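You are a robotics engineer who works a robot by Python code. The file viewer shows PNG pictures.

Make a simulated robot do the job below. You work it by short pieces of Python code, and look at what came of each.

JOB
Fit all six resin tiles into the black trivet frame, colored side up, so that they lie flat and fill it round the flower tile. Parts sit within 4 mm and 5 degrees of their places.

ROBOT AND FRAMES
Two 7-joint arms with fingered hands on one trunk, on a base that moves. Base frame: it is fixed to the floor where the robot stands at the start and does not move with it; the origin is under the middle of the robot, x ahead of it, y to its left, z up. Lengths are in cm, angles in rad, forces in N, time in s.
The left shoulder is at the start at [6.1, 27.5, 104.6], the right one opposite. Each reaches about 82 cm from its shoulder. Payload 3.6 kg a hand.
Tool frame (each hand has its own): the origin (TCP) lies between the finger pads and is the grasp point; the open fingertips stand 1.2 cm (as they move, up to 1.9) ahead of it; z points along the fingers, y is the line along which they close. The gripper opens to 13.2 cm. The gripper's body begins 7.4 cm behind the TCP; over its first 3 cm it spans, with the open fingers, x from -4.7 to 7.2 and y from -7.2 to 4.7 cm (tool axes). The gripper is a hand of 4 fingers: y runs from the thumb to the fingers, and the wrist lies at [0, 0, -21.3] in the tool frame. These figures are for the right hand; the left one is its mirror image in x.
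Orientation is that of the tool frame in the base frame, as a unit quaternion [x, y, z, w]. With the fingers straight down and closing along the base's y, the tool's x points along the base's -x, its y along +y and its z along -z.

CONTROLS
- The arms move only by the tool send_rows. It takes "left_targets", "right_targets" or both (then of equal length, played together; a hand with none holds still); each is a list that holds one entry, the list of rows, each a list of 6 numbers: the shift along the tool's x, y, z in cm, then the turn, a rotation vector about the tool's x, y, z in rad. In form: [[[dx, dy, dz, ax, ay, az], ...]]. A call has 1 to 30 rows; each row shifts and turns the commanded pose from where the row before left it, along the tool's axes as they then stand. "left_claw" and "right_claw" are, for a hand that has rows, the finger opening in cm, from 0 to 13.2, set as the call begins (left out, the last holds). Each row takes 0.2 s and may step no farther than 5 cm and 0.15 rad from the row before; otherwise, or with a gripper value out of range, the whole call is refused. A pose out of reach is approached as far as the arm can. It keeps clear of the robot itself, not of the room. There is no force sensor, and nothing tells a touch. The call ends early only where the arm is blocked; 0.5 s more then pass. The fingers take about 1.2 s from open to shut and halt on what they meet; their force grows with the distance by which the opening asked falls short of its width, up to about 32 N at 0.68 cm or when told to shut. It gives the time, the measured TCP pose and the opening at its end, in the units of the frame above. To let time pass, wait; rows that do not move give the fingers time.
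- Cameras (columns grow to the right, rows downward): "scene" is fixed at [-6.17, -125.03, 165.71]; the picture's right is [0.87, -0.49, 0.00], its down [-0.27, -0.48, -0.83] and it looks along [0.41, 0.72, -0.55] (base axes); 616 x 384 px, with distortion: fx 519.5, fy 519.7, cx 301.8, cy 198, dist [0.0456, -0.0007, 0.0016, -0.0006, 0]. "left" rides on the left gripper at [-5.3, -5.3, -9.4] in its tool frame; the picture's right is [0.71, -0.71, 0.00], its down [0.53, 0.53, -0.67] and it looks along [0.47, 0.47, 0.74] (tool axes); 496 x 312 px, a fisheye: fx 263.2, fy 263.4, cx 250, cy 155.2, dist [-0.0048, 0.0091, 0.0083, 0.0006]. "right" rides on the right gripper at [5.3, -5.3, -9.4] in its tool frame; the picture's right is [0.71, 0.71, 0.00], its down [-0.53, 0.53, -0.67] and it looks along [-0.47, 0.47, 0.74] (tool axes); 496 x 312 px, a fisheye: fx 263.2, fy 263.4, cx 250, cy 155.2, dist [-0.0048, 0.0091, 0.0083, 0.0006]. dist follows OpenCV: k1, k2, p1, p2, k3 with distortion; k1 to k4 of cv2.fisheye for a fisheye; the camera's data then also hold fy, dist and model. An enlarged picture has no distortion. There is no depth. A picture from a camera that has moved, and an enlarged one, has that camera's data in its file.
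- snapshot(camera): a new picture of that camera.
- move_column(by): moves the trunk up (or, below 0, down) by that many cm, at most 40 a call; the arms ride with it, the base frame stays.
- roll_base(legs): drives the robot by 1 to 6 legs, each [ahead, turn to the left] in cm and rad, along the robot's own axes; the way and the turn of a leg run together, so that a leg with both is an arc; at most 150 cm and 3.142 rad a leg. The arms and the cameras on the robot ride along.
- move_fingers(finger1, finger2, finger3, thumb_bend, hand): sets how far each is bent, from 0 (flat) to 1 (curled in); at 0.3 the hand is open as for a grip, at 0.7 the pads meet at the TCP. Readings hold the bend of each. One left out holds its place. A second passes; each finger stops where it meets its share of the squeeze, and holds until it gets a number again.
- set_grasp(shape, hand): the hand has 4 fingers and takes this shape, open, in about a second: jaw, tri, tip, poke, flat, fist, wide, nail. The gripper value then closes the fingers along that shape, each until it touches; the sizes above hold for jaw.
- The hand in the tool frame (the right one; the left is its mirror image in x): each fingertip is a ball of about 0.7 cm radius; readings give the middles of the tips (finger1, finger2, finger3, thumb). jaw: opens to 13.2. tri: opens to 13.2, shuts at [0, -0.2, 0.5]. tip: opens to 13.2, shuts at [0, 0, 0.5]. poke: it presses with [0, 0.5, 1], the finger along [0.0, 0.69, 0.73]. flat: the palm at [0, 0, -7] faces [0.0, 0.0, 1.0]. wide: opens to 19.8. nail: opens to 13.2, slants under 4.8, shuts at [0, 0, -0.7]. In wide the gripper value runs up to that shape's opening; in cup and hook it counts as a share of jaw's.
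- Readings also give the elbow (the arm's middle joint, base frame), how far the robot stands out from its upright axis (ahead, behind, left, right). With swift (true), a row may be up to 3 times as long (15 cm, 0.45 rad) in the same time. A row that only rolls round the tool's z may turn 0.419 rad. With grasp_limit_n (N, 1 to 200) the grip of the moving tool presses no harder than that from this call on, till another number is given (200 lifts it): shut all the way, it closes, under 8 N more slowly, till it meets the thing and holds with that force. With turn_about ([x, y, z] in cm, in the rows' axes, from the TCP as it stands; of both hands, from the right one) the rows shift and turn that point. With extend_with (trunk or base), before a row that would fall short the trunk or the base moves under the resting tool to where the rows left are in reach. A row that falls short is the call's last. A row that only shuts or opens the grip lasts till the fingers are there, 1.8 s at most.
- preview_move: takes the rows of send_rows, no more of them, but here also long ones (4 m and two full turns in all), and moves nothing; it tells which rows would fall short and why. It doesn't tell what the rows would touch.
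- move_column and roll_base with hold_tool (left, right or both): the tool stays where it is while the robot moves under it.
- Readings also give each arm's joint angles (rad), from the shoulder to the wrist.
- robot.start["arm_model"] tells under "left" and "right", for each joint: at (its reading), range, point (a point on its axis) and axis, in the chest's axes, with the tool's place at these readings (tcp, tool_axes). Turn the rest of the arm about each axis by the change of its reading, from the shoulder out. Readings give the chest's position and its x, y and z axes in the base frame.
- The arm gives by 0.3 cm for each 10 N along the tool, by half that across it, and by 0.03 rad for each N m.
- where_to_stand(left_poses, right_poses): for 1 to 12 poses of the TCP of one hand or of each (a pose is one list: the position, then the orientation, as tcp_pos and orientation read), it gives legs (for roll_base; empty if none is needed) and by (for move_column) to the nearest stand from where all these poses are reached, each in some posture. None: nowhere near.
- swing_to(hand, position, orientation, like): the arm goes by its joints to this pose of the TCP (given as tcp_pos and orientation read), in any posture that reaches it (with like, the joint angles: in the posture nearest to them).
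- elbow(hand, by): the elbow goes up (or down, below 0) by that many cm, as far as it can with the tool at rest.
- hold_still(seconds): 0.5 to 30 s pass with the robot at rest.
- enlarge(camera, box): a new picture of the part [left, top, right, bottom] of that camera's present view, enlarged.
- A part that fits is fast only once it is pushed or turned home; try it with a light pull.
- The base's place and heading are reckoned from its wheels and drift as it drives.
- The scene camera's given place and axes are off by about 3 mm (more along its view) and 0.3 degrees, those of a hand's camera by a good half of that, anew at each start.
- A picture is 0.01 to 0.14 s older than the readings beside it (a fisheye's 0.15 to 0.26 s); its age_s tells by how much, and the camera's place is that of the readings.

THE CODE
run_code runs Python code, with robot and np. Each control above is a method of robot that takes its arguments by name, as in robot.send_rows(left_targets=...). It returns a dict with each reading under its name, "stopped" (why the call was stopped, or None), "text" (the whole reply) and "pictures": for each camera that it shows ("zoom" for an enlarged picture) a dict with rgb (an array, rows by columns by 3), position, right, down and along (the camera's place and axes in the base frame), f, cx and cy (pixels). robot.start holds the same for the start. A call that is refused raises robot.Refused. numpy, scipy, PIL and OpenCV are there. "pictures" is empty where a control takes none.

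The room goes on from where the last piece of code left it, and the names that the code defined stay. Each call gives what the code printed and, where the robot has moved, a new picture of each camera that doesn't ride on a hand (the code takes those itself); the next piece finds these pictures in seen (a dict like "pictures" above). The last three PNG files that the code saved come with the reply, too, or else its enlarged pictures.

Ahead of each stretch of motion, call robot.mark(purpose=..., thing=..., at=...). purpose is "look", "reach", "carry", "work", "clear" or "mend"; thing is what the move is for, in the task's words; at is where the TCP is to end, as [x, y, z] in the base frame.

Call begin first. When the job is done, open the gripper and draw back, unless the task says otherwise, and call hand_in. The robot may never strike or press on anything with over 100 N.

Request:
begin()

```text
The code runs in /workdir/runs/start0.
clock: 0.0
left_tcp_pos: [41.79, 3.06, 101.26]
left_orientation: [0.0, 1.0, 0.0, 0.0]
left_gripper_width: 13.23
left_shape: jaw
left_bend: [0.3, 0.3, 0.3, 0.3]
left_fingertips: [[-7.24, 0.0, 0.55], [0.0, 7.32, 0.52], [7.34, 0.0, 0.46], [0.0, -7.28, 0.49]]
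left_joint angles: [1.885, 0.574, -1.045, 1.56, -1.283, 1.848, -0.11]
left_elbow: [35.81, 29.91, 113.81]
right_tcp_pos: [37.31, -30.72, 96.31]
right_orientation: [0.0, 1.0, 0.0, -0.001]
right_gripper_width: 13.19
right_shape: jaw
right_bend: [0.3, 0.3, 0.3, 0.3]
right_fingertips: [[7.24, 0.01, 0.5], [0.06, 7.25, 0.6], [-7.24, 0.04, 0.49], [0.01, -7.33, 0.52]]
right_joint angles: [1.368, 1.41, -0.75, 2.124, -1.222, 1.847, 2.676]
right_elbow: [22.47, -53.88, 109.04]
trunk travel left (down, up): [-30.0, 37.6]
robot x, y, heading: [-0.03, 0.02, -0.002]
stands out: [49.9, 25.1, 36.3, 60.6]
chest position: [2.14, 0.07, 102.29]
chest axes: [[0.9953, 0.0, -0.0963], [0.0, 1.0, 0.0], [0.0963, 0.0, 0.9953]]
at 0 s; pictures: scene
```

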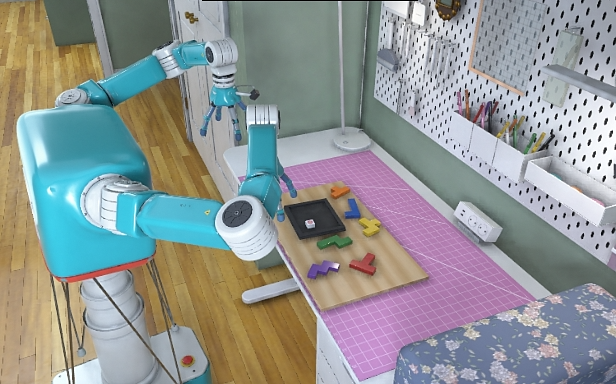

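```python
import os, cv2, json
from PIL import Image
print(os.getcwd())
print({k:(v if k not in('pictures',) else list(v)) for k,v in robot.start.items()})
def save(p,name,scale=1):
    im=Image.fromarray(p['rgb'])
    if scale!=1: im=im.resize((int(im.width*scale),int(im.height*scale)),Image.LANCZOS)
    im.save(name)
def meta(p): return {k:v for k,v in p.items() if k!='rgb'}
r=robot.enlarge(camera='scene',box=[270,170,410,290]); z0=r['pictures']['zoom']; print(meta(z0), z0['rgb'].shape); save(z0,'z0.png')
r=robot.snapshot(camera='left'); L0=r['pictures']['left']; print(meta(L0)); save(L0,'L0.png',2)
r=robot.snapshot(camera='right'); R0=r['pictures']['right']; print(meta(R0)); save(R0,'R0.png',2)
print(meta(robot.start['pictures']['scene']))
```

```text
/workdir/runs/start0
{'stopped': None, 'text': 'clock: 0.0\nleft_tcp_pos: [41.79, 3.06, 101.26]\nleft_orientation: [0.0, 1.0, 0.0, 0.0]\nleft_gripper_width: 13.23\nleft_shape: jaw\nleft_bend: [0.3, 0.3, 0.3, 0.3]\nleft_fingertips: [[-7.24, 0.0, 0.55], [0.0, 7.32, 0.52], [7.34, 0.0, 0.46], [0.0, -7.28, 0.49]]\nleft_joint angles: [1.885, 0.574, -1.045, 1.56, -1.283, 1.848, -0.11]\nleft_elbow: [35.81, 29.91, 113.81]\nright_tcp_pos: [37.31, -30.72, 96.31]\nright_orientation: [0.0, 1.0, 0.0, -0.001]\nright_gripper_width: 13.19\nright_shape: jaw\nright_bend: [0.3, 0.3, 0.3, 0.3]\nright_fingertips: [[7.24, 0.01, 0.5], [0.06, 7.25, 0.6], [-7.24, 0.04, 0.49], [0.01, -7.33, 0.52]]\nright_joint angles: [1.368, 1.41, -0.75, 2.124, -1.222, 1.847, 2.676]\nright_elbow: [22.47, -53.88, 109.04]\ntrunk travel left (down, up): [-30.0, 37.6]\nrobot x, y, heading: [-0.03, 0.02, -0.002]\nstands out: [49.9, 25.1, 36.3, 60.6]\nchest position: [2.14, 0.07, 102.29]\nchest axes: [[0.9953, 0.0, -0.0963], [0.0, 1.0, 0.0], [0.0963, 0.0, 0.9953]]', 'clock':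 0.0, 'left_tcp_pos': [41.79, 3.06, 101.26], 'left_orientation': [0.0, 1.0, 0.0, 0.0], 'left_gripper_width': 13.23, 'left_shape': 'jaw', 'left_bend': [0.3, 0.3, 0.3, 0.3], 'left_fingertips': [[-7.24, 0.0, 0.55], [0.0, 7.32, 0.52], [7.34, 0.0, 0.46], [0.0, -7.28, 0.49]], 'left_joint angles': [1.885, 0.574, -1.045, 1.56, -1.283, 1.848, -0.11], 'left_elbow': [35.81, 29.91, 113.81], 'right_tcp_pos': [37.31, -30.72, 96.31], 'right_orientation': [0.0, 1.0, 0.0, -0.001], 'right_gripper_width': 13.19, 'right_shape': 'jaw', 'right_bend': [0.3, 0.3, 0.3, 0.3], 'right_fingertips': [[7.24, 0.01, 0.5], [0.06, 7.25, 0.6], [-7.24, 0.04, 0.49], [0.01, -7.33, 0.52]], 'right_joint angles': [1.368, 1.41, -0.75, 2.124, -1.222, 1.847, 2.676], 'right_elbow': [22.47, -53.88, 109.04], 'trunk travel left (down, up)': [-30.0, 37.6], 'robot x, y, heading': [-0.03, 0.02, -0.002], 'stands out': [49.9, 25.1, 36.3, 60.6], 'chest position': [2.14, 0.07, 102.29], 'chest axes': [[0.9953, 0.0, -0.0963], [0.0, 1.0, 0.0], [0.0963, 0.0, 0.9953]], 'pictures': ['scene', 'right', 'left'], 'arm_model': {'left': {'at': [1.88565, 0.57474, -1.04598, 1.55963, -1.28317, 1.84795, -0.10926], 'range': [[-1.15192, 2.96706], [-0.40143, 2.56563], [-2.56563, 2.56563], [0.03491, 2.51327], [-2.86234, 2.86234], [-2.00713, 2.00713], [-3.00197, 3.00197]], 'point': [[1.89, 21.46, 0.14], [3.8, 27.49, 2.66], [12.36, 29.09, 6.08], [32.54, 30.03, 14.88], [35.92, 21.75, 18.54], [37.45, 3.03, 24.08], [37.98, 3.03, 18.6]], 'axis': [[0.0003, -0.9554, -0.2955], [-0.3105, -0.281, 0.9081], [-0.9149, -0.1711, -0.3658], [0.3981, -0.23, -0.8881], [-0.078, 0.9561, -0.2825], [0.9894, 0.109, 0.0959], [-0.0965, 0.0, 0.9953]], 'slides': [False, False, False, False, False, False, False], 'tcp': [39.5, 3.03, 2.89], 'tool_axes': [[-0.9953, 0.0001, -0.0965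], [0.0001, 1.0, 0.0], [0.0965, 0.0, -0.9953]]}, 'right': {'at': [1.36869, 1.40953, -0.75067, 2.12407, -1.22243, 1.84656, 2.67542], 'range': [[-1.15192, 2.96706], [-0.40143, 2.56563], [-2.56563, 2.56563], [0.03491, 2.51327], [-2.86234, 2.86234], [-2.00713, 2.00713], [-3.00197, 3.00197]], 'point': [[1.89, -21.45, 0.14], [3.86, -27.78, 1.68], [7.94, -36.04, 3.36], [19.62, -53.94, 8.68], [25.58, -47.49, 12.74], [33.5, -30.66, 18.86], [34.03, -30.66, 13.38]], 'axis': [[-0.0003, -0.9553, 0.2956], [-0.1998, -0.2895, -0.9361], [0.4358, -0.8819, 0.1797], [-0.5054, -0.0745, 0.8597], [0.4046, 0.8595, 0.3124], [-0.8889, 0.4499, -0.0865], [0.0966, -0.0005, -0.9953]], 'slides': [False, False, False, False, False, False, False], 'tcp': [35.56, -30.67, -2.33], 'tool_axes': [[-0.9953, 0.0004, -0.0966], [0.0005, 1.0, -0.0004], [0.0966, -0.0005, -0.9953]]}}}
{'position': array([  -6.17, -125.03,  165.71]), 'right': array([ 0.8699, -0.4933,  0.    ]), 'down': array([-0.273 , -0.4814, -0.8329]), 'along': array([ 0.4108,  0.7245, -0.5535]), 'f': 1669.6, 'cx': 185.4, 'cy': 90.0, 'age_s': 0.03} (385, 616, 3)
{'position': array([ 47.19,  -2.35, 110.63]), 'right': array([-0.7064, -0.7078, -0.0015]), 'down': array([-0.5261,  0.5237,  0.67  ]), 'along': array([-0.4735,  0.474 , -0.7424]), 'f': 263.2, 'cx': 250.0, 'cy': 155.2, 'fy': 263.4, 'dist': array([-0.0048,  0.0091,  0.0083,  0.0006]), 'model': 'fisheye', 'age_s': 0.181}
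{'position': array([ 31.96, -36.01, 105.82]), 'right': array([-0.7067,  0.7075,  0.0014]), 'down': array([0.5272, 0.5253, 0.668 ]), 'along': array([ 0.4719,  0.4727, -0.7441]), 'f': 263.2, 'cx': 250.0, 'cy': 155.2, 'fy': 263.4, 'dist': array([-0.0048,  0.0091,  0.0083,  0.0006]), 'model': 'fisheye', 'age_s': 0.223}
{'position': array([  -6.17, -125.03,  165.71]), 'right': array([ 0.8699, -0.4933,  0.    ]), 'down': array([-0.273 , -0.4814, -0.8329]), 'along': array([ 0.4108,  0.7245, -0.5535]), 'f': 519.5, 'cx': 301.8, 'cy': 198.0, 'fy': 519.7, 'dist': array([ 0.0456, -0.0007,  0.0016, -0.0006,  0.    ]), 'model': 'radial', 'age_s': 0.03}
at 0 s; pictures: z0.png, L0.png, R0.png
```

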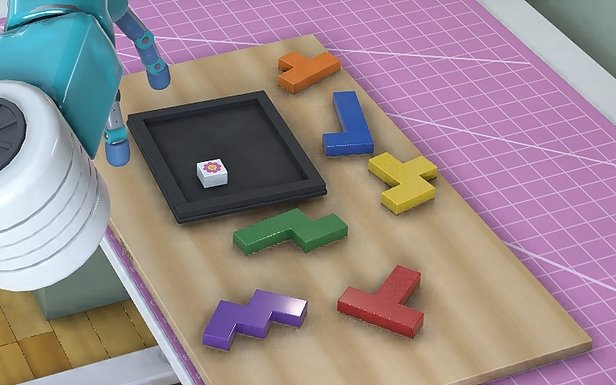

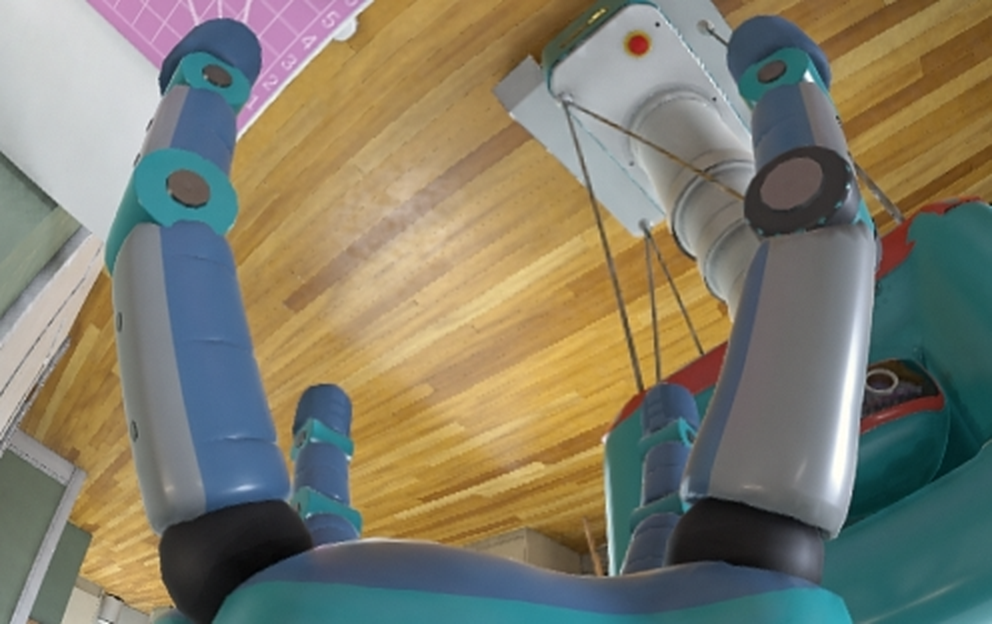

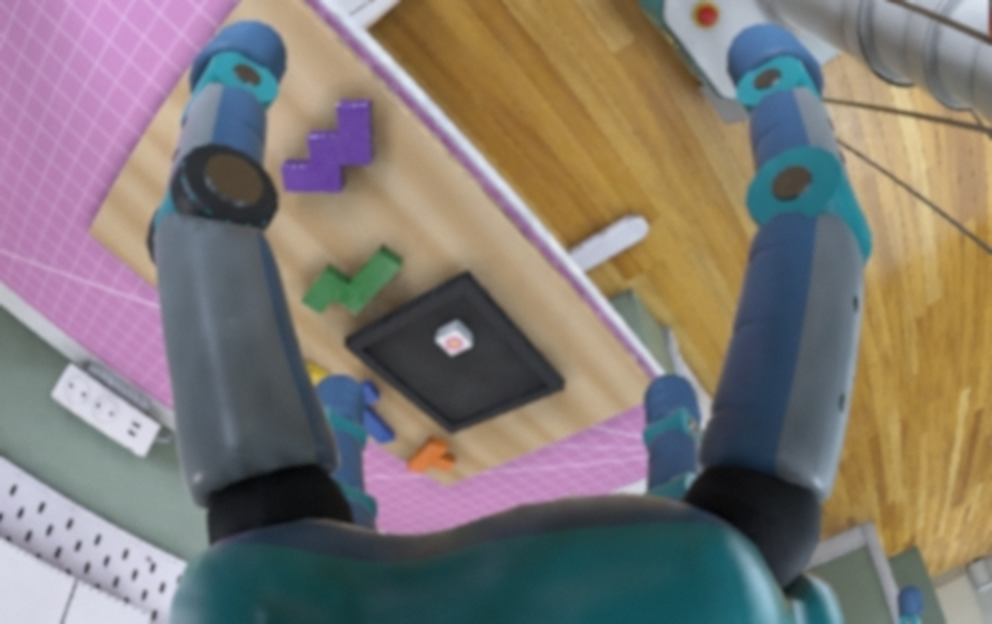

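```python
Z={}
def zoom(cam,box,name,scale=2):
    r=robot.enlarge(camera=cam,box=box); p=r['pictures']['zoom']; Z[name]=p; save(p,name+'.png',scale); print(name,p['rgb'].shape,meta(p)); return p
zoom('scene',[276,193,356,243],'zf')
zoom('scene',[315,180,395,243],'zt1')
zoom('scene',[300,228,384,283],'zt2')
```

```text
zf (385, 616, 3) {'position': array([  -6.17, -125.03,  165.71]), 'right': array([ 0.8699, -0.4933,  0.    ]), 'down': array([-0.273 , -0.4814, -0.8329]), 'along': array([ 0.4108,  0.7245, -0.5535]), 'f': 4001.7, 'cx': 198.7, 'cy': 38.4, 'age_s': 0.03}
zt1 (385, 616, 3) {'position': array([  -6.17, -125.03,  165.71]), 'right': array([ 0.8699, -0.4933,  0.    ]), 'down': array([-0.273 , -0.4814, -0.8329]), 'along': array([ 0.4108,  0.7245, -0.5535]), 'f': 3174.3, 'cx': -16.8, 'cy': 110.0, 'age_s': 0.03}
zt2 (385, 616, 3) {'position': array([  -6.17, -125.03,  165.71]), 'right': array([ 0.8699, -0.4933,  0.    ]), 'down': array([-0.273 , -0.4814, -0.8329]), 'along': array([ 0.4108,  0.7245, -0.5535]), 'f': 3643.3, 'cx': 26.4, 'cy': -209.8, 'age_s': 0.03}
at 0 s; pictures: zf.png, zt1.png, zt2.png
```

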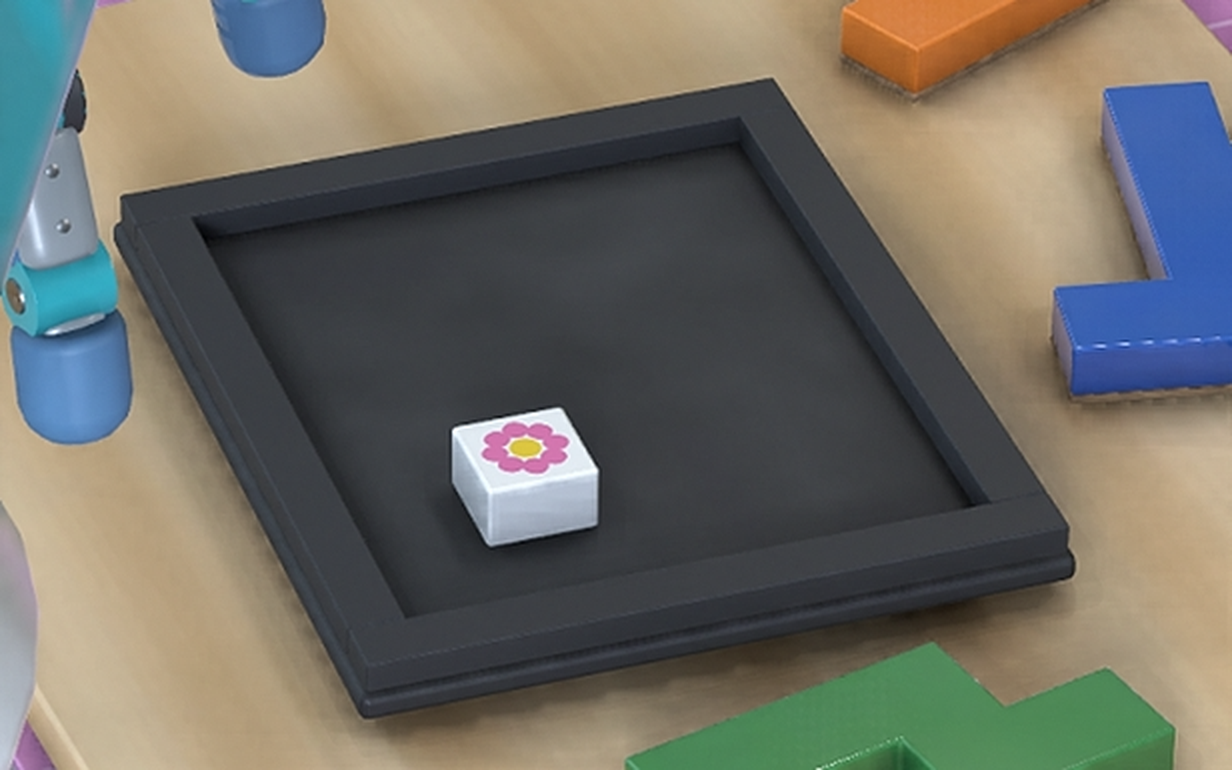

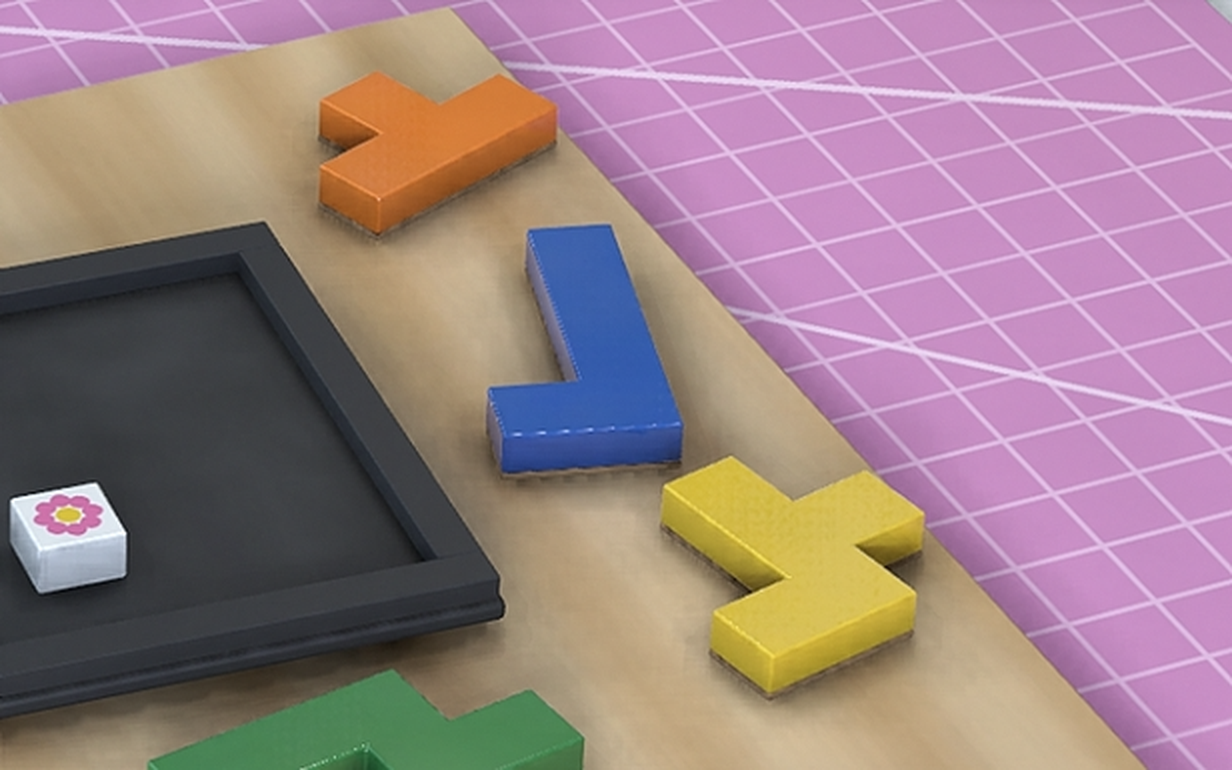

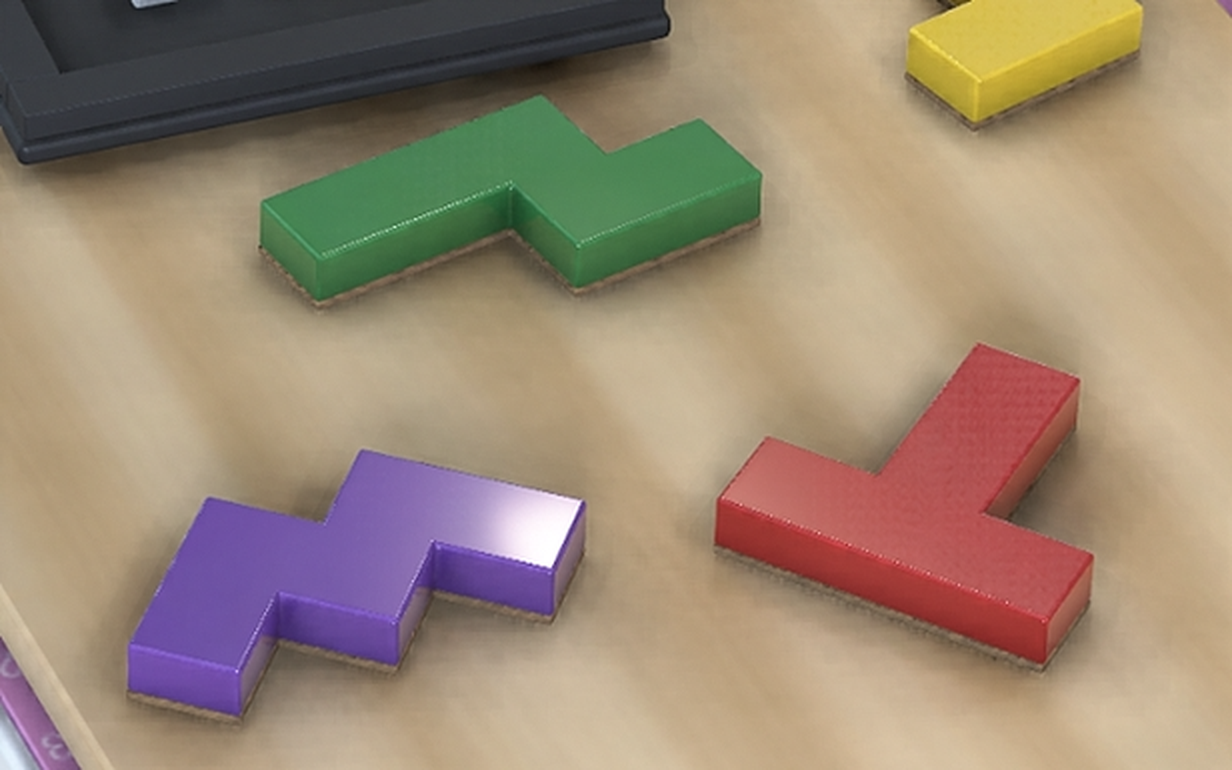

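```python
zoom('right',[160,120,300,225],'rf')
zoom('right',[120,35,230,165],'rt')
```

```text
rf (496, 496, 3) {'position': array([ 31.96, -36.01, 105.82]), 'right': array([-0.7067,  0.7075,  0.0014]), 'down': array([0.5272, 0.5253, 0.668 ]), 'along': array([ 0.4719,  0.4727, -0.7441]), 'f': 882.7, 'cx': 322.0, 'cy': 184.5, 'age_s': 0.223}
rt (496, 496, 3) {'position': array([ 31.96, -36.01, 105.82]), 'right': array([-0.7067,  0.7075,  0.0014]), 'down': array([0.5272, 0.5253, 0.668 ]), 'along': array([ 0.4719,  0.4727, -0.7441]), 'f': 854.5, 'cx': 529.9, 'cy': 461.2, 'age_s': 0.223}
at 0 s; pictures: rf.png, rt.png
```

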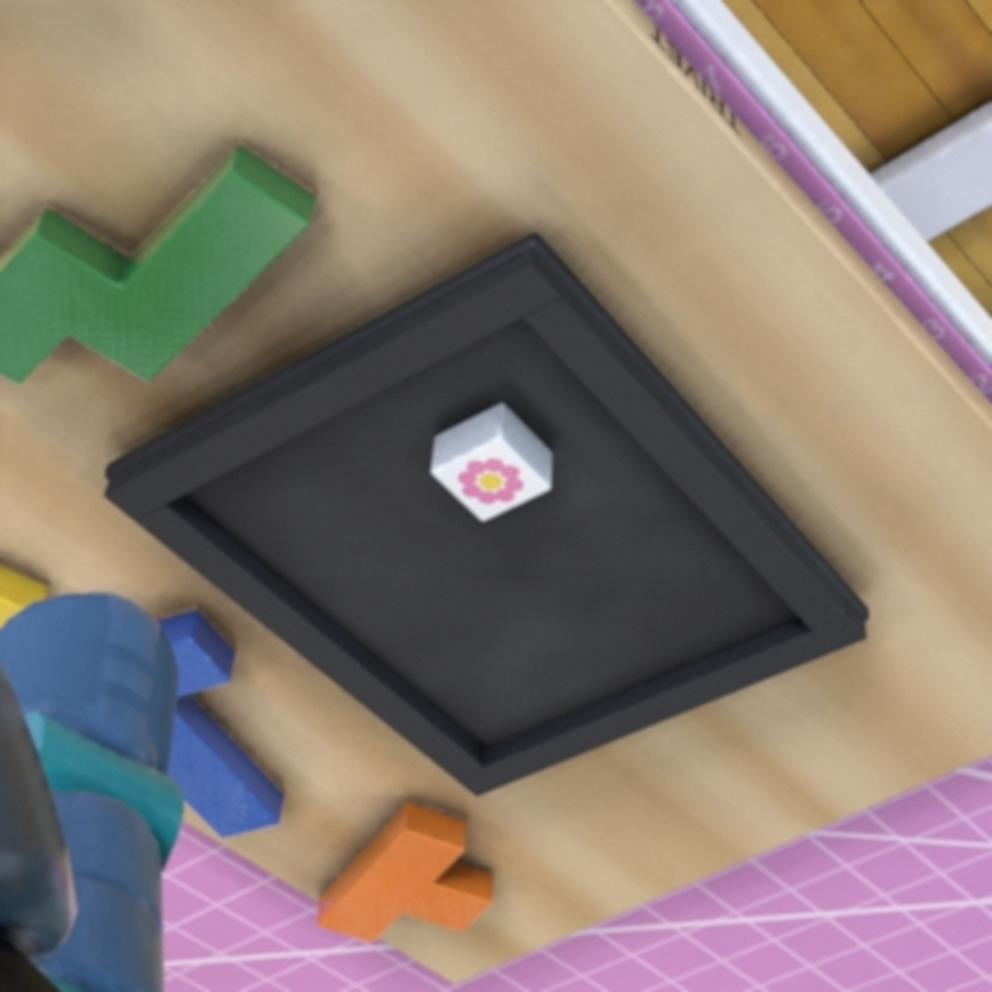

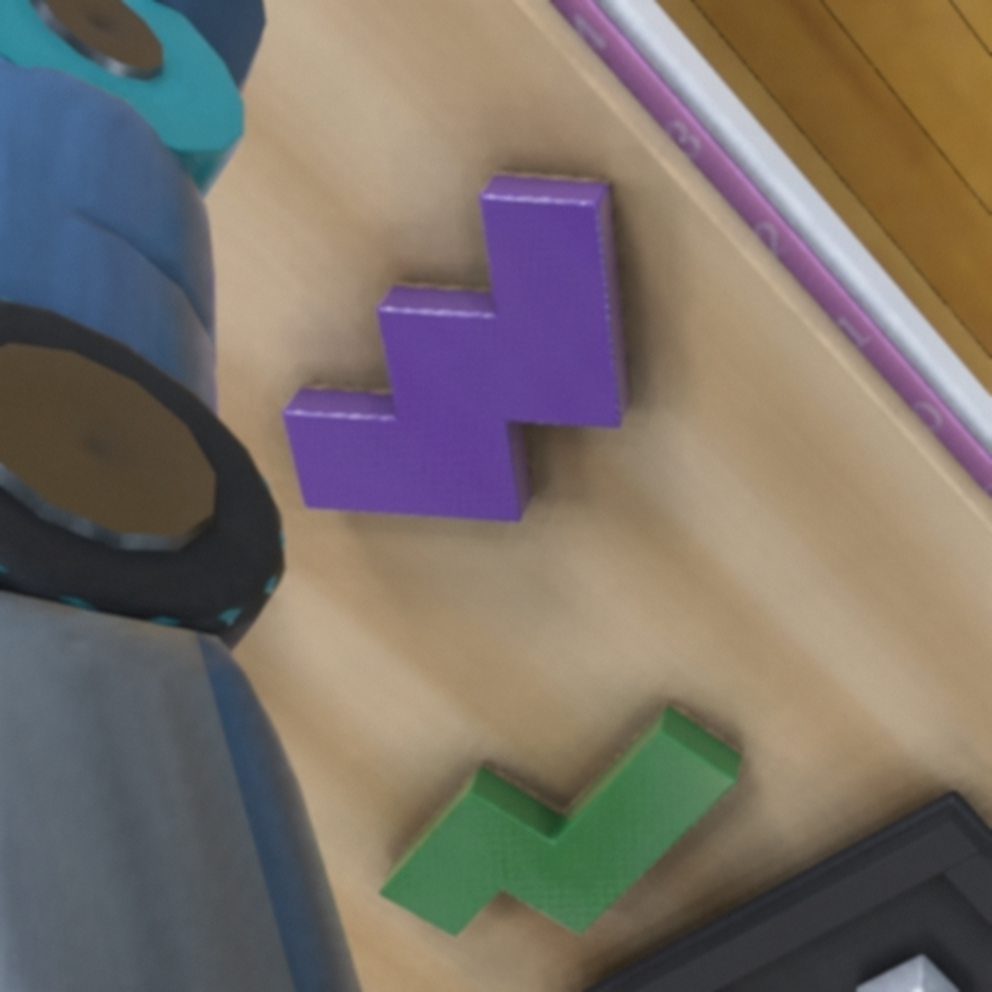

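```python
def ray(p,u,v,s=2):
    u=(u+0.5)/s-0.5; v=(v+0.5)/s-0.5
    d=p['right']*(u-p['cx'])/p['f']+p['down']*(v-p['cy'])/p['f']+p['along']
    return np.array(p['position']),d/np.linalg.norm(d)
def tri(*rays):
    A=np.zeros((3,3));b=np.zeros(3)
    for o,d in rays:
        M=np.eye(3)-np.outer(d,d);A+=M;b+=M@o
    x=np.linalg.solve(A,b)
    return x,[np.linalg.norm((np.eye(3)-np.outer(d,d))@(x-o)) for o,d in rays]
def onz(r,z):
    o,d=r; return o+d*(z-o[2])/d[2]
np.set_printoptions(precision=2,suppress=True,linewidth=160)
pairs={'flower c':(('zf',525,447),('rf',490,481)),
'fr in near-left':(('zf',406,617),('rf',527,320)),
'fr in far-left':(('zf',192,217),('rf',811,628)),
'fr in far-right':(('zf',739,117),('rf',482,765)),
'fr in near-right':(('zf',990,502),('rf',166,503)),
'fr out far-right':(('zf',772,79),('rf',478,795)),
'fr out far-left':(('zf',121,196),('rf',865,636)),
'W a':(('zt2',130,645),('rt',598,201)),
'W b':(('zt2',239,669),('rt',483,196)),
'W c':(('zt2',208,498),('rt',619,426)),
'W d':(('zt2',362,450),('rt',519,520)),
'W e':(('zt2',585,500),('rt',306,506)),
'W f':(('zt2',554,567),('rt',286,412)),
'N a':(('zt2',262,203),('rt',738,779)),
'N b':(('zt2',541,95),('rt',581,933)),
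'N c':(('zt2',761,173),('rt',381,893)),
'O a':(('zt1',556,104),('rf',320,924)),
'O b':(('zt1',377,72),('rf',464,930)),
}
for k,(a,b) in pairs.items():
    x,e=tri(ray(Z[a[0]],a[1],a[2]),ray(Z[b[0]],b[1],b[2])); print(k,x,np.round(e,2))
```

```text
flower c [ 59.58 -14.34  71.44] [0.12 0.12]
fr in near-left [ 55.3  -16.97  70.46] [0.02 0.02]
fr in far-left [58.98 -1.4  69.44] [0.11 0.11]
fr in far-right [70.03 -5.49 70.93] [0.27 0.27]
fr in near-right [ 66.88 -20.08  71.16] [0.15 0.15]
fr out far-right [71.56 -4.34 70.77] [0.3 0.3]
fr out far-left [58.25  0.44 69.13] [0.11 0.11]
W a [ 47.02 -34.01  71.  ] [0.12 0.12]
W b [ 48.5  -35.67  71.04] [0.09 0.09]
W c [ 50.68 -30.9   70.85] [0.05 0.05]
W d [ 54.11 -31.18  70.88] [0.01 0.01]
W e [ 57.07 -34.77  71.03] [0. 0.]
W f [ 55.38 -36.19  71.05] [0.05 0.05]
N a [ 56.71 -22.99  70.48] [0. 0.]
N b [ 63.75 -22.9   70.7 ] [0.1 0.1]
N c [ 66.17 -27.63  70.88] [0.1 0.1]
O a [81.89 -3.07 70.67] [0.36 0.36]
O b [78.62  1.08 70.51] [0.4 0.4]
at 0 s; pictures: none, as the robot has not moved
```

```python
corn={
'W':('zt2',[(130,645),(239,669),(276,597),(398,619),(434,543),(554,567),(585,500),(362,450),(326,522),(208,498)]),
'N':('zt2',[(262,203),(319,258),(513,185),(579,246),(761,173),(700,119),(609,154),(541,95)]),
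'T':('zt2',[(718,500),(1046,620),(1092,553),(987,512),(1079,379),(979,344),(879,474),(767,437)]),
'O':('zt1',[(321,167),(378,198),(556,104),(501,74),(440,105),(377,72),(321,102),(381,135)]),
'L':('zt1',[(488,389),(503,435),(682,425),(610,225),(528,229),(579,381)]),
'F':('zt1',[(663,488),(788,577),(712,615),(772,657),(914,591),(856,546),(923,515),(866,471),(794,501),(731,457)]),
}
for k,(n,pts) in corn.items():
    P=np.array([onz(ray(Z[n],*q),70.9)[:2] for q in pts]); 
    e=np.roll(P,-1,0)-P
    print(k); print(P.T); print(np.linalg.norm(e,axis=1)); print(np.degrees(np.arctan2(e[:,1],e[:,0])))
for z in (70.9,):
  for nm,pts in {'in':[(406,617),(990,502),(739,117),(192,217)],'out':[(367,668),(1069,526),(772,79),(121,196)],'fl':[(491,490),(599,468),(562,408),(453,428)]}.items():
    zz=z+(0.55 if nm=='fl' else 0)
    P=np.array([onz(ray(Z['zf'],*q),zz)[:2] for q in pts]); e=np.roll(P,-1,0)-P
    print(nm); print(P.T); print(np.linalg.norm(e,axis=1)); print(np.degrees(np.arctan2(e[:,1],e[:,0])))
# vertical extents
def vh(n,top,bot,z):
    P=onz(ray(Z[n],*top),z); o,d=ray(Z[n],*bot)
    x,_=tri((P,np.array([0,0,1.])),(o,d)); return z-x[2]
print('tile h',vh('zt2',(239,669),(239,720),70.9),vh('zt2',(1046,620),(1044,671),70.9),'resin',vh('zt2',(239,669),(239,714),70.9))
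print('flower h',vh('zf',(491,490),(491,546),71.45), 'wall',vh('zf',(739,117),(739,141),70.9),'outer',vh('zf',(367,668),(367,718),70.9))
```

```text
W
[[ 47.21  48.68  50.37  52.09  53.88  55.54  57.15  54.11  52.36  50.7 ]
 [-33.89 -35.51 -34.09 -35.8  -34.27 -36.02 -34.65 -31.19 -32.69 -30.92]]
[2.2  2.2  2.43 2.36 2.42 2.12 4.61 2.31 2.42 4.58]
[ -47.67   40.16  -44.73   40.76  -46.54   40.37  131.27 -139.44  133.19 -139.71]
N
[[ 56.43  56.52  61.3   61.4   66.04  65.95  63.62  63.48]
 [-23.44 -25.58 -25.51 -27.89 -27.73 -25.57 -25.62 -23.21]]
[2.14 4.78 2.38 4.64 2.16 2.33 2.42 7.05]
[ -87.61    0.81  -87.71    1.98   92.28 -178.69   93.47 -178.14]
T
[[ 59.44  62.99  64.93  63.85  67.85  66.74  62.66  61.36]
 [-35.95 -42.01 -40.87 -38.86 -36.45 -34.56 -36.87 -34.84]]
[7.03 2.25 2.28 4.67 2.2  4.69 2.41 2.22]
[ -59.67   30.54  118.17   31.05  120.34 -150.46  122.56 -150.02]
O
[[73.92 74.44 81.3  80.83 78.47 77.87 75.68 76.22]
 [-3.4  -5.47 -3.91 -1.86 -2.37 -0.06 -0.61 -2.85]]
[2.13 7.03 2.11 2.42 2.38 2.26 2.31 2.36]
[ -75.77   12.81  102.73 -167.83  104.44 -165.97  -76.58 -166.52]
L
[[ 72.06  71.26  75.51  79.17  77.14  74.32]
 [-14.47 -16.37 -18.28  -9.67  -8.74 -15.33]]
[2.07 4.66 9.35 2.23 7.17 2.42]
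[-112.75  -24.11   67.01  155.44 -113.14  159.04]
F
[[ 73.51  74.06  71.51  71.81  76.44  76.3   78.55  78.43  76.08  75.79]
 [-20.31 -24.95 -25.3  -27.41 -26.96 -24.73 -24.5  -22.25 -22.4  -20.06]]
[4.67 2.57 2.14 4.65 2.23 2.26 2.25 2.36 2.37 2.3 ]
[ -83.23 -172.16  -82.07    5.6    93.54    5.88   93.13 -176.31   96.82 -173.68]
in
[[ 54.99  66.9   69.75  57.87]
 [-17.49 -19.95  -5.83  -3.39]]
[12.17 14.4  12.13 14.39]
[ -11.66   78.61  168.4  -101.53]
out
[[ 53.54  67.83  71.13  56.94]
 [-18.52 -21.38  -4.93  -1.97]]
[14.57 16.77 14.49 16.89]
[ -11.33   78.65  168.22 -101.62]
fl
[[ 58.13  60.35  60.74  58.51]
 [-15.36 -15.79 -13.68 -13.19]]
[2.27 2.14 2.29 2.2 ]
[-10.76  79.5  167.69 -99.97]
tile h 1.3110585883200514 1.3064391850964512 resin 1.1561116316036362
flower h 1.3813579123083457 wall 0.6149262046022557 outer 1.2214061730944081
at 0 s; pictures: none, as the robot has not moved
```

```python
C=2.39
from matplotlib.path import Path as MP
```

```text
Traceback (most recent call last):
  File "code6", line 2, in <module>
    from matplotlib.path import Path as MP
ModuleNotFoundError: No module named 'matplotlib'
at 0 s; pictures: none, as the robot has not moved
```

```python
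C=2.39
def rot2(a): return np.array([[np.cos(a),-np.sin(a)],[np.sin(a),np.cos(a)]])
shapes={};poly={};pose0={}
for k,(n,pts) in corn.items():
    P=np.array([onz(ray(Z[n],*q),70.9)[:2] for q in pts]); e=np.roll(P,-1,0)-P
    ang=np.arctan2(e[:,1],e[:,0]); w=np.linalg.norm(e,axis=1)**2
    a=np.angle((w*np.exp(4j*ang)).sum())/4
    Q=P@rot2(a); mn=Q.min(0)-0.09; G=np.round((Q-mn)/C).astype(int)
    cells=[(i,j) for i in range(5) for j in range(5) if cv2.pointPolygonTest(G.astype(np.float32),(i+.5,j+.5),False)>0]
    org=(Q-G*C).mean(0)@rot2(a).T
    shapes[k]=cells;poly[k]=G;pose0[k]=(org,a)
    print(k,np.degrees(a).round(1),org,cells)
def rotc(c,r):
    for _ in range(r): c=[(-y-1,x) for x,y in c]
    return c
sols=[]
def solve(free,left,acc):
    if not left: sols.append(dict(acc)); return
    t=min(free)
    for k in left:
        for r in range(4):
            c=rotc(shapes[k],r); m=min(c); d=(t[0]-m[0],t[1]-m[1]); s={(x+d[0],y+d[1]) for x,y in c}
            if s<=free: solve(free-s,[q for q in left if q!=k],acc+[(k,(r,d,s))])
solve({(i,j) for i in range(5) for j in range(6)}-{(1,1)},list(shapes),[])
print(len(sols))
for s in sols:
    for j in range(5,-1,-1): print(' '.join(next((k for k in s if (i,j) in s[k][2]),'*') for i in range(5)))
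    print({k:(v[0],v[1],round((v[0]*90-11.5-np.degrees(pose0[k][1])+180)%360-180,1)) for k,v in s.items()})
```

```text
W 41.5 [ 51.88 -39.3 ] [(0, 2), (1, 1), (1, 2), (2, 0), (2, 1)]
N 1.8 [ 56.54 -28.13] [(0, 1), (1, 1), (2, 0), (2, 1), (3, 0)]
T 30.3 [ 62.96 -42.15] [(0, 0), (0, 1), (0, 2), (1, 1), (2, 1)]
O 13.1 [74.39 -5.71] [(0, 0), (1, 0), (1, 1), (2, 0)]
L -23.1 [ 71.15 -16.53] [(0, 0), (1, 0), (1, 1), (1, 2), (1, 3)]
F 5.9 [ 71.79 -27.61] [(0, 0), (1, 0), (1, 1), (1, 2), (2, 1)]
1
T L L L L
T T T F L
T N F F F
N N W W F
N * O W W
N O O O W
{'N': (1, (2, 0), np.float64(76.7)), 'T': (0, (0, 3), np.float64(-41.8)), 'O': (0, (1, 0), np.float64(-24.6)), 'L': (1, (5, 4), np.float64(101.6)), 'W': (0, (2, 0), np.float64(-53.0)), 'F': (1, (5, 2), np.float64(72.6))}
at 0 s; pictures: none, as the robot has not moved
```

```python
from scipy.spatial.transform import Rotation as Rot
sol=sols[0]
zoom('scene',[120,230,400,384],'zb')
def Rdown(psi):
    y=np.array([np.cos(psi),np.sin(psi),0]); z=np.array([0,0,-1.]); return np.stack([np.cross(y,z),y,z],1)
fa=np.radians(-11.5); fc=np.array([62.38,-11.67]); forg=fc-rot2(fa)@np.array([2.5*C,3*C])
# grasp point in frame cells, place psi
G={'T':((1.45,4.5),78.5),'L':((3.45,5.5),258.5),'F':((3.5,3.5),168.5),'N':((1.0,2.4),168.5),'W':((4.0,1.55),168.5),'O':((2.5,1.0),78.5)}
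poses={}
for k,(g,ps) in G.items():
    r,d,_=sol[k]; gl=rot2(-r*np.pi/2)@(np.array(g)-d)
    org,a=pose0[k]; pick=org+rot2(a)@gl*C; place=forg+rot2(fa)@np.array(g)*C
    dpsi=(r*90+np.degrees(fa-a)+180)%360-180
    poses[k]=(pick,ps-dpsi,place,ps); print(k,gl,pick,round(ps-dpsi,1),place,ps)
PL=[]
for k,(a,pa,b,pb) in poses.items():
    PL.append([*a,71.1,*Rot.from_matrix(Rdown(np.radians(pa))).as_quat()]);PL.append([*b,71.8,*Rot.from_matrix(Rdown(np.radians(pb))).as_quat()])
print(robot.where_to_stand(right_poses=[[float(x) for x in p] for p in PL])['text'])
for nm,q in {'desk edge a':(870,178),'desk edge b':(722,0)}.items(): print(nm,onz(ray(Z['rf'],*q),68))
```

```text
zb (385, 616, 3) {'position': array([  -6.17, -125.03,  165.71]), 'right': array([ 0.87, -0.49,  0.  ]), 'down': array([-0.27, -0.48, -0.83]), 'along': array([ 0.41,  0.72, -0.55]), 'f': 1148.7, 'cx': 399.2, 'cy': -46.5, 'age_s': 0.03}
T [1.45 1.5 ] [ 64.14 -37.31] 120.3 [60.64 -7.66] 78.5
L [1.5  1.55] [ 75.9  -14.54] 156.9 [65.8  -6.27] 258.5
F [1.5 1.5] [ 74.99 -23.67] 95.9 [ 64.96 -10.98] 168.5
N [2.4 1. ] [ 62.2  -25.56] 91.8 [ 58.58 -12.36] 168.5
W [2.   1.55] [ 53.   -33.36] 221.5 [ 65.2  -15.78] 168.5
O [1.5 1. ] [77.34 -2.57] 103.1 [ 61.43 -16.35] 78.5
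legs: [[0.0, 0.588], [27.04, 0.0], [0.0, -0.588]]
by: -10.0
desk edge a [ 46.99 -12.56  68.  ]
desk edge b [ 46.1  -19.16  68.  ]
at 0 s; pictures: scene, zb.png
```

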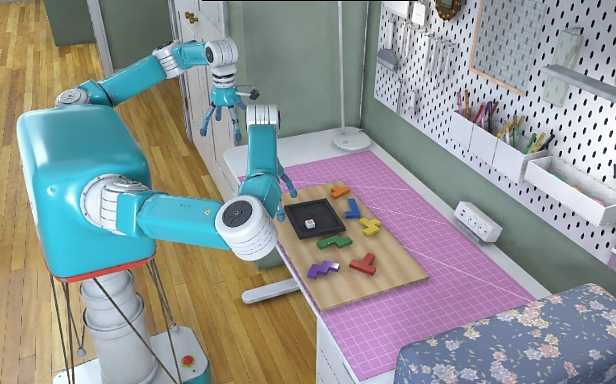

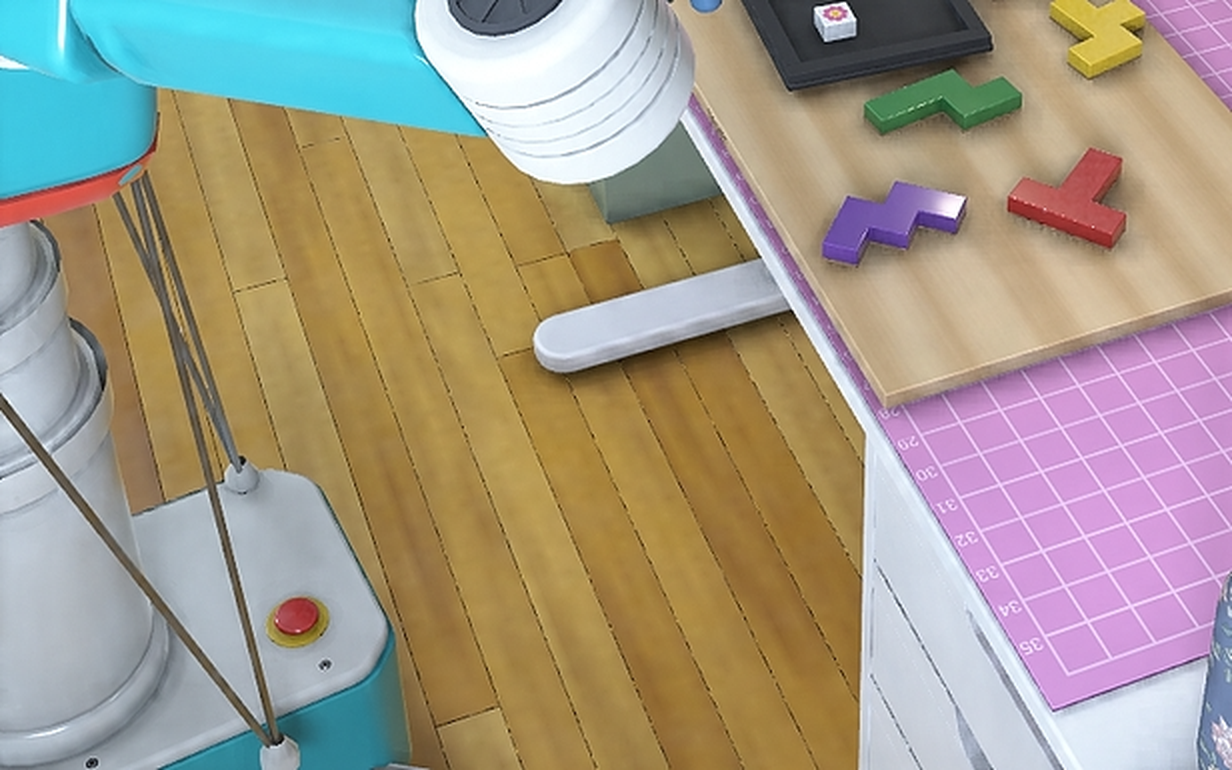

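```python
zb=Z['zb']
print('foot',onz(ray(zb,540,350),3),onz(ray(zb,780,290),3))
print('desk edge',onz(ray(zb,682,122),67.5),onz(ray(zb,866,432),67.5),onz(ray(zb,1050,765),67.5))
for z in (20,25,30,35): print('base',z,onz(ray(zb,320,487),z),onz(ray(zb,390,640),z),onz(ray(zb,243,480),z),onz(ray(zb,278,755),z))
def fray(p,u,v,s=1):
    u=(u+0.5)/s-0.5; v=(v+0.5)/s-0.5
    K=np.array([[p['f'],0,p['cx']],[0,p['fy'],p['cy']],[0,0,1]])
    x=np.array([(u-p['cx'])/p['f'],(v-p['cy'])/p['fy']]); rd=np.linalg.norm(x); th=rd;k=p['dist']
    for _ in range(20): th=rd/(1+k[0]*th**2+k[1]*th**4+k[2]*th**6+k[3]*th**8)
    d=np.sin(th)*(x[0]*p['right']+x[1]*p['down'])/rd+np.cos(th)*p['along']
    return np.array(p['position']),d/np.linalg.norm(d)
print('estop',tri(ray(zb,297,617),fray(L0,637,44,2),fray(R0,707,15,2)))
print('anchor',tri(ray(zb,243,465),fray(L0,565,100,2)))
print('strut top',tri(ray(zb,130,180),fray(L0,645,390,2)))
print('trunk front',tri(ray(zb,155,145),fray(L0,612,430,2)))
AM=robot.start['arm_model']
def fk(side,q):
    m=AM[side]; R=np.array(m['tool_axes']).T; p=np.array(m['tcp'],float)
    for i in range(6,-1,-1):
        ax=np.array(m['axis'][i]);ax=ax/np.linalg.norm(ax); pt=np.array(m['point'][i])
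        Ri=Rot.from_rotvec(ax*(q[i]-m['at'][i])).as_matrix(); p=pt+Ri@(p-pt); R=Ri@R
    return p,R
ch=np.array(robot.start['chest position']); CA=np.array(robot.start['chest axes']).T
p,R=fk('right',AM['right']['at']); print(ch+CA@p, CA@R)
```

```text
foot [53.13 31.63  3.  ] [78.03 27.39  3.  ]
desk edge [ 46.89 -15.4   67.5 ] [ 43.21 -45.77  67.5 ] [ 39.73 -69.25  67.5 ]
base 20 [24.48  9.67 20.  ] [23.88 -7.83 20.  ] [19.16 13.57 20.  ] [ 12.93 -13.51  20.  ]
base 25 [23.43  5.05 25.  ] [ 22.85 -11.85  25.  ] [18.29  8.81 25.  ] [ 12.28 -17.34  25.  ]
base 30 [22.37  0.43 30.  ] [ 21.82 -15.87  30.  ] [17.42  4.05 30.  ] [ 11.62 -21.17  30.  ]
base 35 [21.32 -4.2  35.  ] [ 20.79 -19.89  35.  ] [16.55 -0.7  35.  ] [ 10.97 -24.99  35.  ]
estop (array([17.6 , -4.77, 23.26]), [np.float64(0.2385838178326476), np.float64(0.08638956984097479), np.float64(0.3027143360696504)])
anchor (array([18.75, 10.85, 24.62]), [np.float64(0.15476891700785997), np.float64(0.1547689170078627)])
strut top (array([10.48,  9.98, 69.58]), [np.float64(10.225655344151924), np.float64(10.225655344151908)])
trunk front (array([13.27, 11.59, 73.13]), [np.float64(12.008271687785593), np.float64(12.008271687785582)])
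[ 37.31 -30.6   96.55] [[-1.  0.  0.]
 [ 0.  1. -0.]
 [-0. -0. -1.]]
at 0 s; pictures: none, as the robot has not moved
```

```python
state=dict(robot.start)
def pose(side='right',s=None):
    s=s or state
    return np.array(s[side+'_tcp_pos'],float),Rot.from_quat(s[side+'_orientation']).as_matrix()
def psi_of(R): return np.arctan2(R[1,1],R[0,1])
def rows_from(p,R,wps):
    rows=[]
    for p2,R2 in wps:
        rows.append([*map(float,R.T@(p2-p)),*map(float,Rot.from_matrix(R.T@R2).as_rotvec())]); p,R=p2,R2
    return rows
def test(dx,dz,seq,dy=0):
    p,R=pose(); wps=[]; ps0=90;pp=p
    for (xy,z,ps) in seq:
        t=np.array([xy[0]-dx,xy[1]-dy,z-dz]); n=int(abs(ps-ps0)//120)+1
        for i in range(1,n+1): wps.append((pp+(t-pp)*i/n,Rdown(np.radians(ps0+(ps-ps0)*i/n))))
        ps0=ps;pp=t
    return robot.preview_move(right_targets=[rows_from(p,R,wps)])
for dx,dz in ((22,-8),(24,-10),(24,0)):
    for k,(a,pa,b,pb) in poses.items():
        r=test(dx,dz,[(a,80,pa),(a,71,pa),(b,78,pb),(b,71.5,pb)]); print(dx,dz,k,r['text'])
```

```text
22 -8 T right hand would fall short: row 4 (row 4: the arm would meet the other arm; short by 4.3 cm and 0.0 rad; the last pose is in reach with the trunk moved by -5.0 cm; with extend_with the robot looks for a place from which the rows are in reach)
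right fingertips at the last pose, as now bent (base frame): [[31.6, -6.2, 79.1], [40.1, -0.6, 79.2], [45.7, -9.1, 79.2], [37.2, -14.8, 79.2]]
22 -8 L right hand would fall short: row 3, 4 (row 3: the arm would meet the other arm; short by 1.8 cm and 0.209 rad; the last pose is in reach with the trunk moved by 5.0 cm; with extend_with the robot looks for a place from which the rows are in reach)
right fingertips at the last pose, as now bent (base frame): [[50.9, -7.7, 79.2], [42.4, -13.3, 79.2], [36.8, -4.8, 79.2], [45.3, 0.9, 79.2]]
22 -8 F every row is in reach
right fingertips at the last pose, as now bent (base frame): [[41.5, -18.0, 79.2], [35.9, -9.5, 79.2], [44.4, -3.9, 79.2], [50.1, -12.4, 79.2]]
22 -8 N every row is in reach
right fingertips at the last pose, as now bent (base frame): [[35.1, -19.4, 79.2], [29.5, -10.9, 79.2], [38.0, -5.3, 79.2], [43.7, -13.8, 79.2]]
22 -8 W every row is in reach
right fingertips at the last pose, as now bent (base frame): [[41.8, -22.8, 79.2], [36.2, -14.3, 79.2], [44.6, -8.7, 79.2], [50.4, -17.2, 79.2]]
22 -8 O every row is in reach
right fingertips at the last pose, as now bent (base frame): [[32.4, -14.9, 79.2], [40.9, -9.3, 79.2], [46.5, -17.8, 79.2], [38.0, -23.5, 79.2]]
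24 -10 T every row is in reach
right fingertips at the last pose, as now bent (base frame): [[29.6, -6.2, 81.1], [38.1, -0.6, 81.2], [43.7, -9.1, 81.2], [35.2, -14.8, 81.2]]
24 -10 L right hand would fall short: row 3, 4 (row 3: the arm would meet the other arm; short by 2.6 cm and 0.297 rad; the last pose is in reach with the trunk moved by -10.0 cm; with extend_with the robot looks for a place from which the rows are in reach)
right fingertips at the last pose, as now bent (base frame): [[48.8, -7.7, 81.2], [40.4, -13.3, 81.2], [34.7, -4.8, 81.2], [43.3, 0.9, 81.2]]
24 -10 F every row is in reach
right fingertips at the last pose, as now bent (base frame): [[39.5, -18.0, 81.2], [33.9, -9.5, 81.2], [42.4, -3.9, 81.2], [48.1, -12.4, 81.2]]
24 -10 N every row is in reach
right fingertips at the last pose, as now bent (base frame): [[33.1, -19.4, 81.2], [27.5, -10.9, 81.1], [36.0, -5.3, 81.2], [41.7, -13.8, 81.2]]
24 -10 W every row is in reach
right fingertips at the last pose, as now bent (base frame): [[39.8, -22.8, 81.2], [34.1, -14.3, 81.2], [42.6, -8.7, 81.2], [48.4, -17.2, 81.2]]
24 -10 O right hand would fall short: row 1, 2, 3 (row 1: the arm would meet the other arm; short by 6.1 cm and 0.052 rad; another posture of the arm reaches the last pose; with extend_with the robot looks for a place from which the rows are in reach)
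right fingertips at the last pose, as now bent (base frame): [[30.4, -14.9, 81.1], [38.9, -9.3, 81.2], [44.5, -17.8, 81.2], [36.0, -23.5, 81.2]]
24 0 T right hand would fall short: row 4 (row 4: the arm would meet the robot's body; short by 1.0 cm and 0.0 rad; another posture of the arm reaches the last pose; with extend_with the robot looks for a place from which the rows are in reach)
right fingertips at the last pose, as now bent (base frame): [[29.6, -6.2, 71.1], [38.1, -0.6, 71.2], [43.7, -9.1, 71.2], [35.2, -14.8, 71.2]]
24 0 L right hand would fall short: row 3, 4 (row 3: the arm would meet the other arm; short by 2.9 cm and 0.349 rad; another posture of the arm reaches the last pose; with extend_with the robot looks for a place from which the rows are in reach)
right fingertips at the last pose, as now bent (base frame): [[48.9, -7.7, 71.2], [40.4, -13.3, 71.2], [34.8, -4.8, 71.2], [43.3, 0.9, 71.2]]
24 0 F every row is in reach
right fingertips at the last pose, as now bent (base frame): [[39.5, -18.0, 71.2], [33.9, -9.5, 71.2], [42.4, -3.9, 71.2], [48.1, -12.4, 71.2]]
24 0 N every row is in reach
right fingertips at the last pose, as now bent (base frame): [[33.2, -19.4, 71.2], [27.5, -10.9, 71.1], [36.0, -5.3, 71.2], [41.7, -13.8, 71.2]]
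24 0 W every row is in reach
right fingertips at the last pose, as now bent (base frame): [[39.8, -22.8, 71.2], [34.2, -14.3, 71.2], [42.7, -8.7, 71.2], [48.4, -17.2, 71.2]]
24 0 O right hand would fall short: row 4 (row 4: joint 3, 7 at its end (1 is at the shoulder); short by 2.3 cm and 0.0 rad; another posture of the arm reaches the last pose; with extend_with the robot looks for a place from which the rows are in reach)
right fingertips at the last pose, as now bent (base frame): [[30.4, -14.9, 71.1], [38.9, -9.3, 71.2], [44.5, -17.8, 71.2], [36.0, -23.5, 71.2]]
at 0 s; pictures: scene
```

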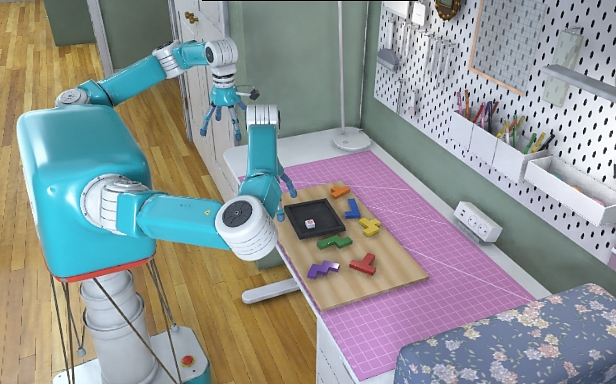

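```python
def upd(r):
    for k,v in r.items():
        if k not in('pictures','text'): state[k]=v
    if r.get('stopped'): print('STOPPED',r['stopped'])
    return r
robot.mark(purpose='reach',thing='resin tiles and trivet frame',at=[59.3,-30.7,96.3])
r=upd(robot.roll_base(legs=[[22,0]])); print(r['text'])
r=robot.snapshot(camera='right'); R1=r['pictures']['right']; save(R1,'R1.png',2); print(r['text']); print(meta(R1))
```

```text
clock: 2.3
left_tcp_pos: [64.3, 3.16, 101.13]
left_orientation: [-0.002, 1.0, 0.0, 0.0]
left_gripper_width: 13.23
left_shape: jaw
left_bend: [0.3, 0.3, 0.3, 0.3]
left_fingertips: [[-7.24, 0.0, 0.55], [0.0, 7.32, 0.52], [7.34, 0.0, 0.46], [0.0, -7.28, 0.49]]
left_joint angles: [1.885, 0.576, -1.045, 1.56, -1.283, 1.848, -0.108]
left_elbow: [58.4, 30.03, 113.94]
right_tcp_pos: [59.89, -30.56, 96.22]
right_orientation: [-0.002, 1.0, -0.001, -0.001]
right_gripper_width: 13.19
right_shape: jaw
right_bend: [0.3, 0.3, 0.3, 0.3]
right_fingertips: [[7.24, 0.01, 0.5], [0.06, 7.25, 0.6], [-7.24, 0.04, 0.49], [0.01, -7.33, 0.52]]
right_joint angles: [1.368, 1.408, -0.752, 2.124, -1.223, 1.847, 2.676]
right_elbow: [45.2, -54.02, 108.92]
trunk travel left (down, up): [-30.0, 37.6]
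robot x, y, heading: [22.99, 0.04, 0.003]
stands out: [49.9, 25.2, 36.4, 60.6]
chest position: [24.55, 0.13, 102.34]
chest axes: [[0.9953, 0.0033, -0.0965], [-0.0033, 1.0, 0.0001], [0.0965, 0.0003, 0.9953]]
taken
{'position': array([ 54.58, -35.97, 105.78]), 'right': array([-0.71,  0.71,  0.  ]), 'down': array([0.53, 0.53, 0.67]), 'along': array([ 0.47,  0.47, -0.75]), 'f': 263.2, 'cx': 250.0, 'cy': 155.2, 'fy': 263.4, 'dist': array([-0.  ,  0.01,  0.01,  0.  ]), 'model': 'fisheye', 'age_s': 0.221}
at 2 s; pictures: scene, R1.png
```

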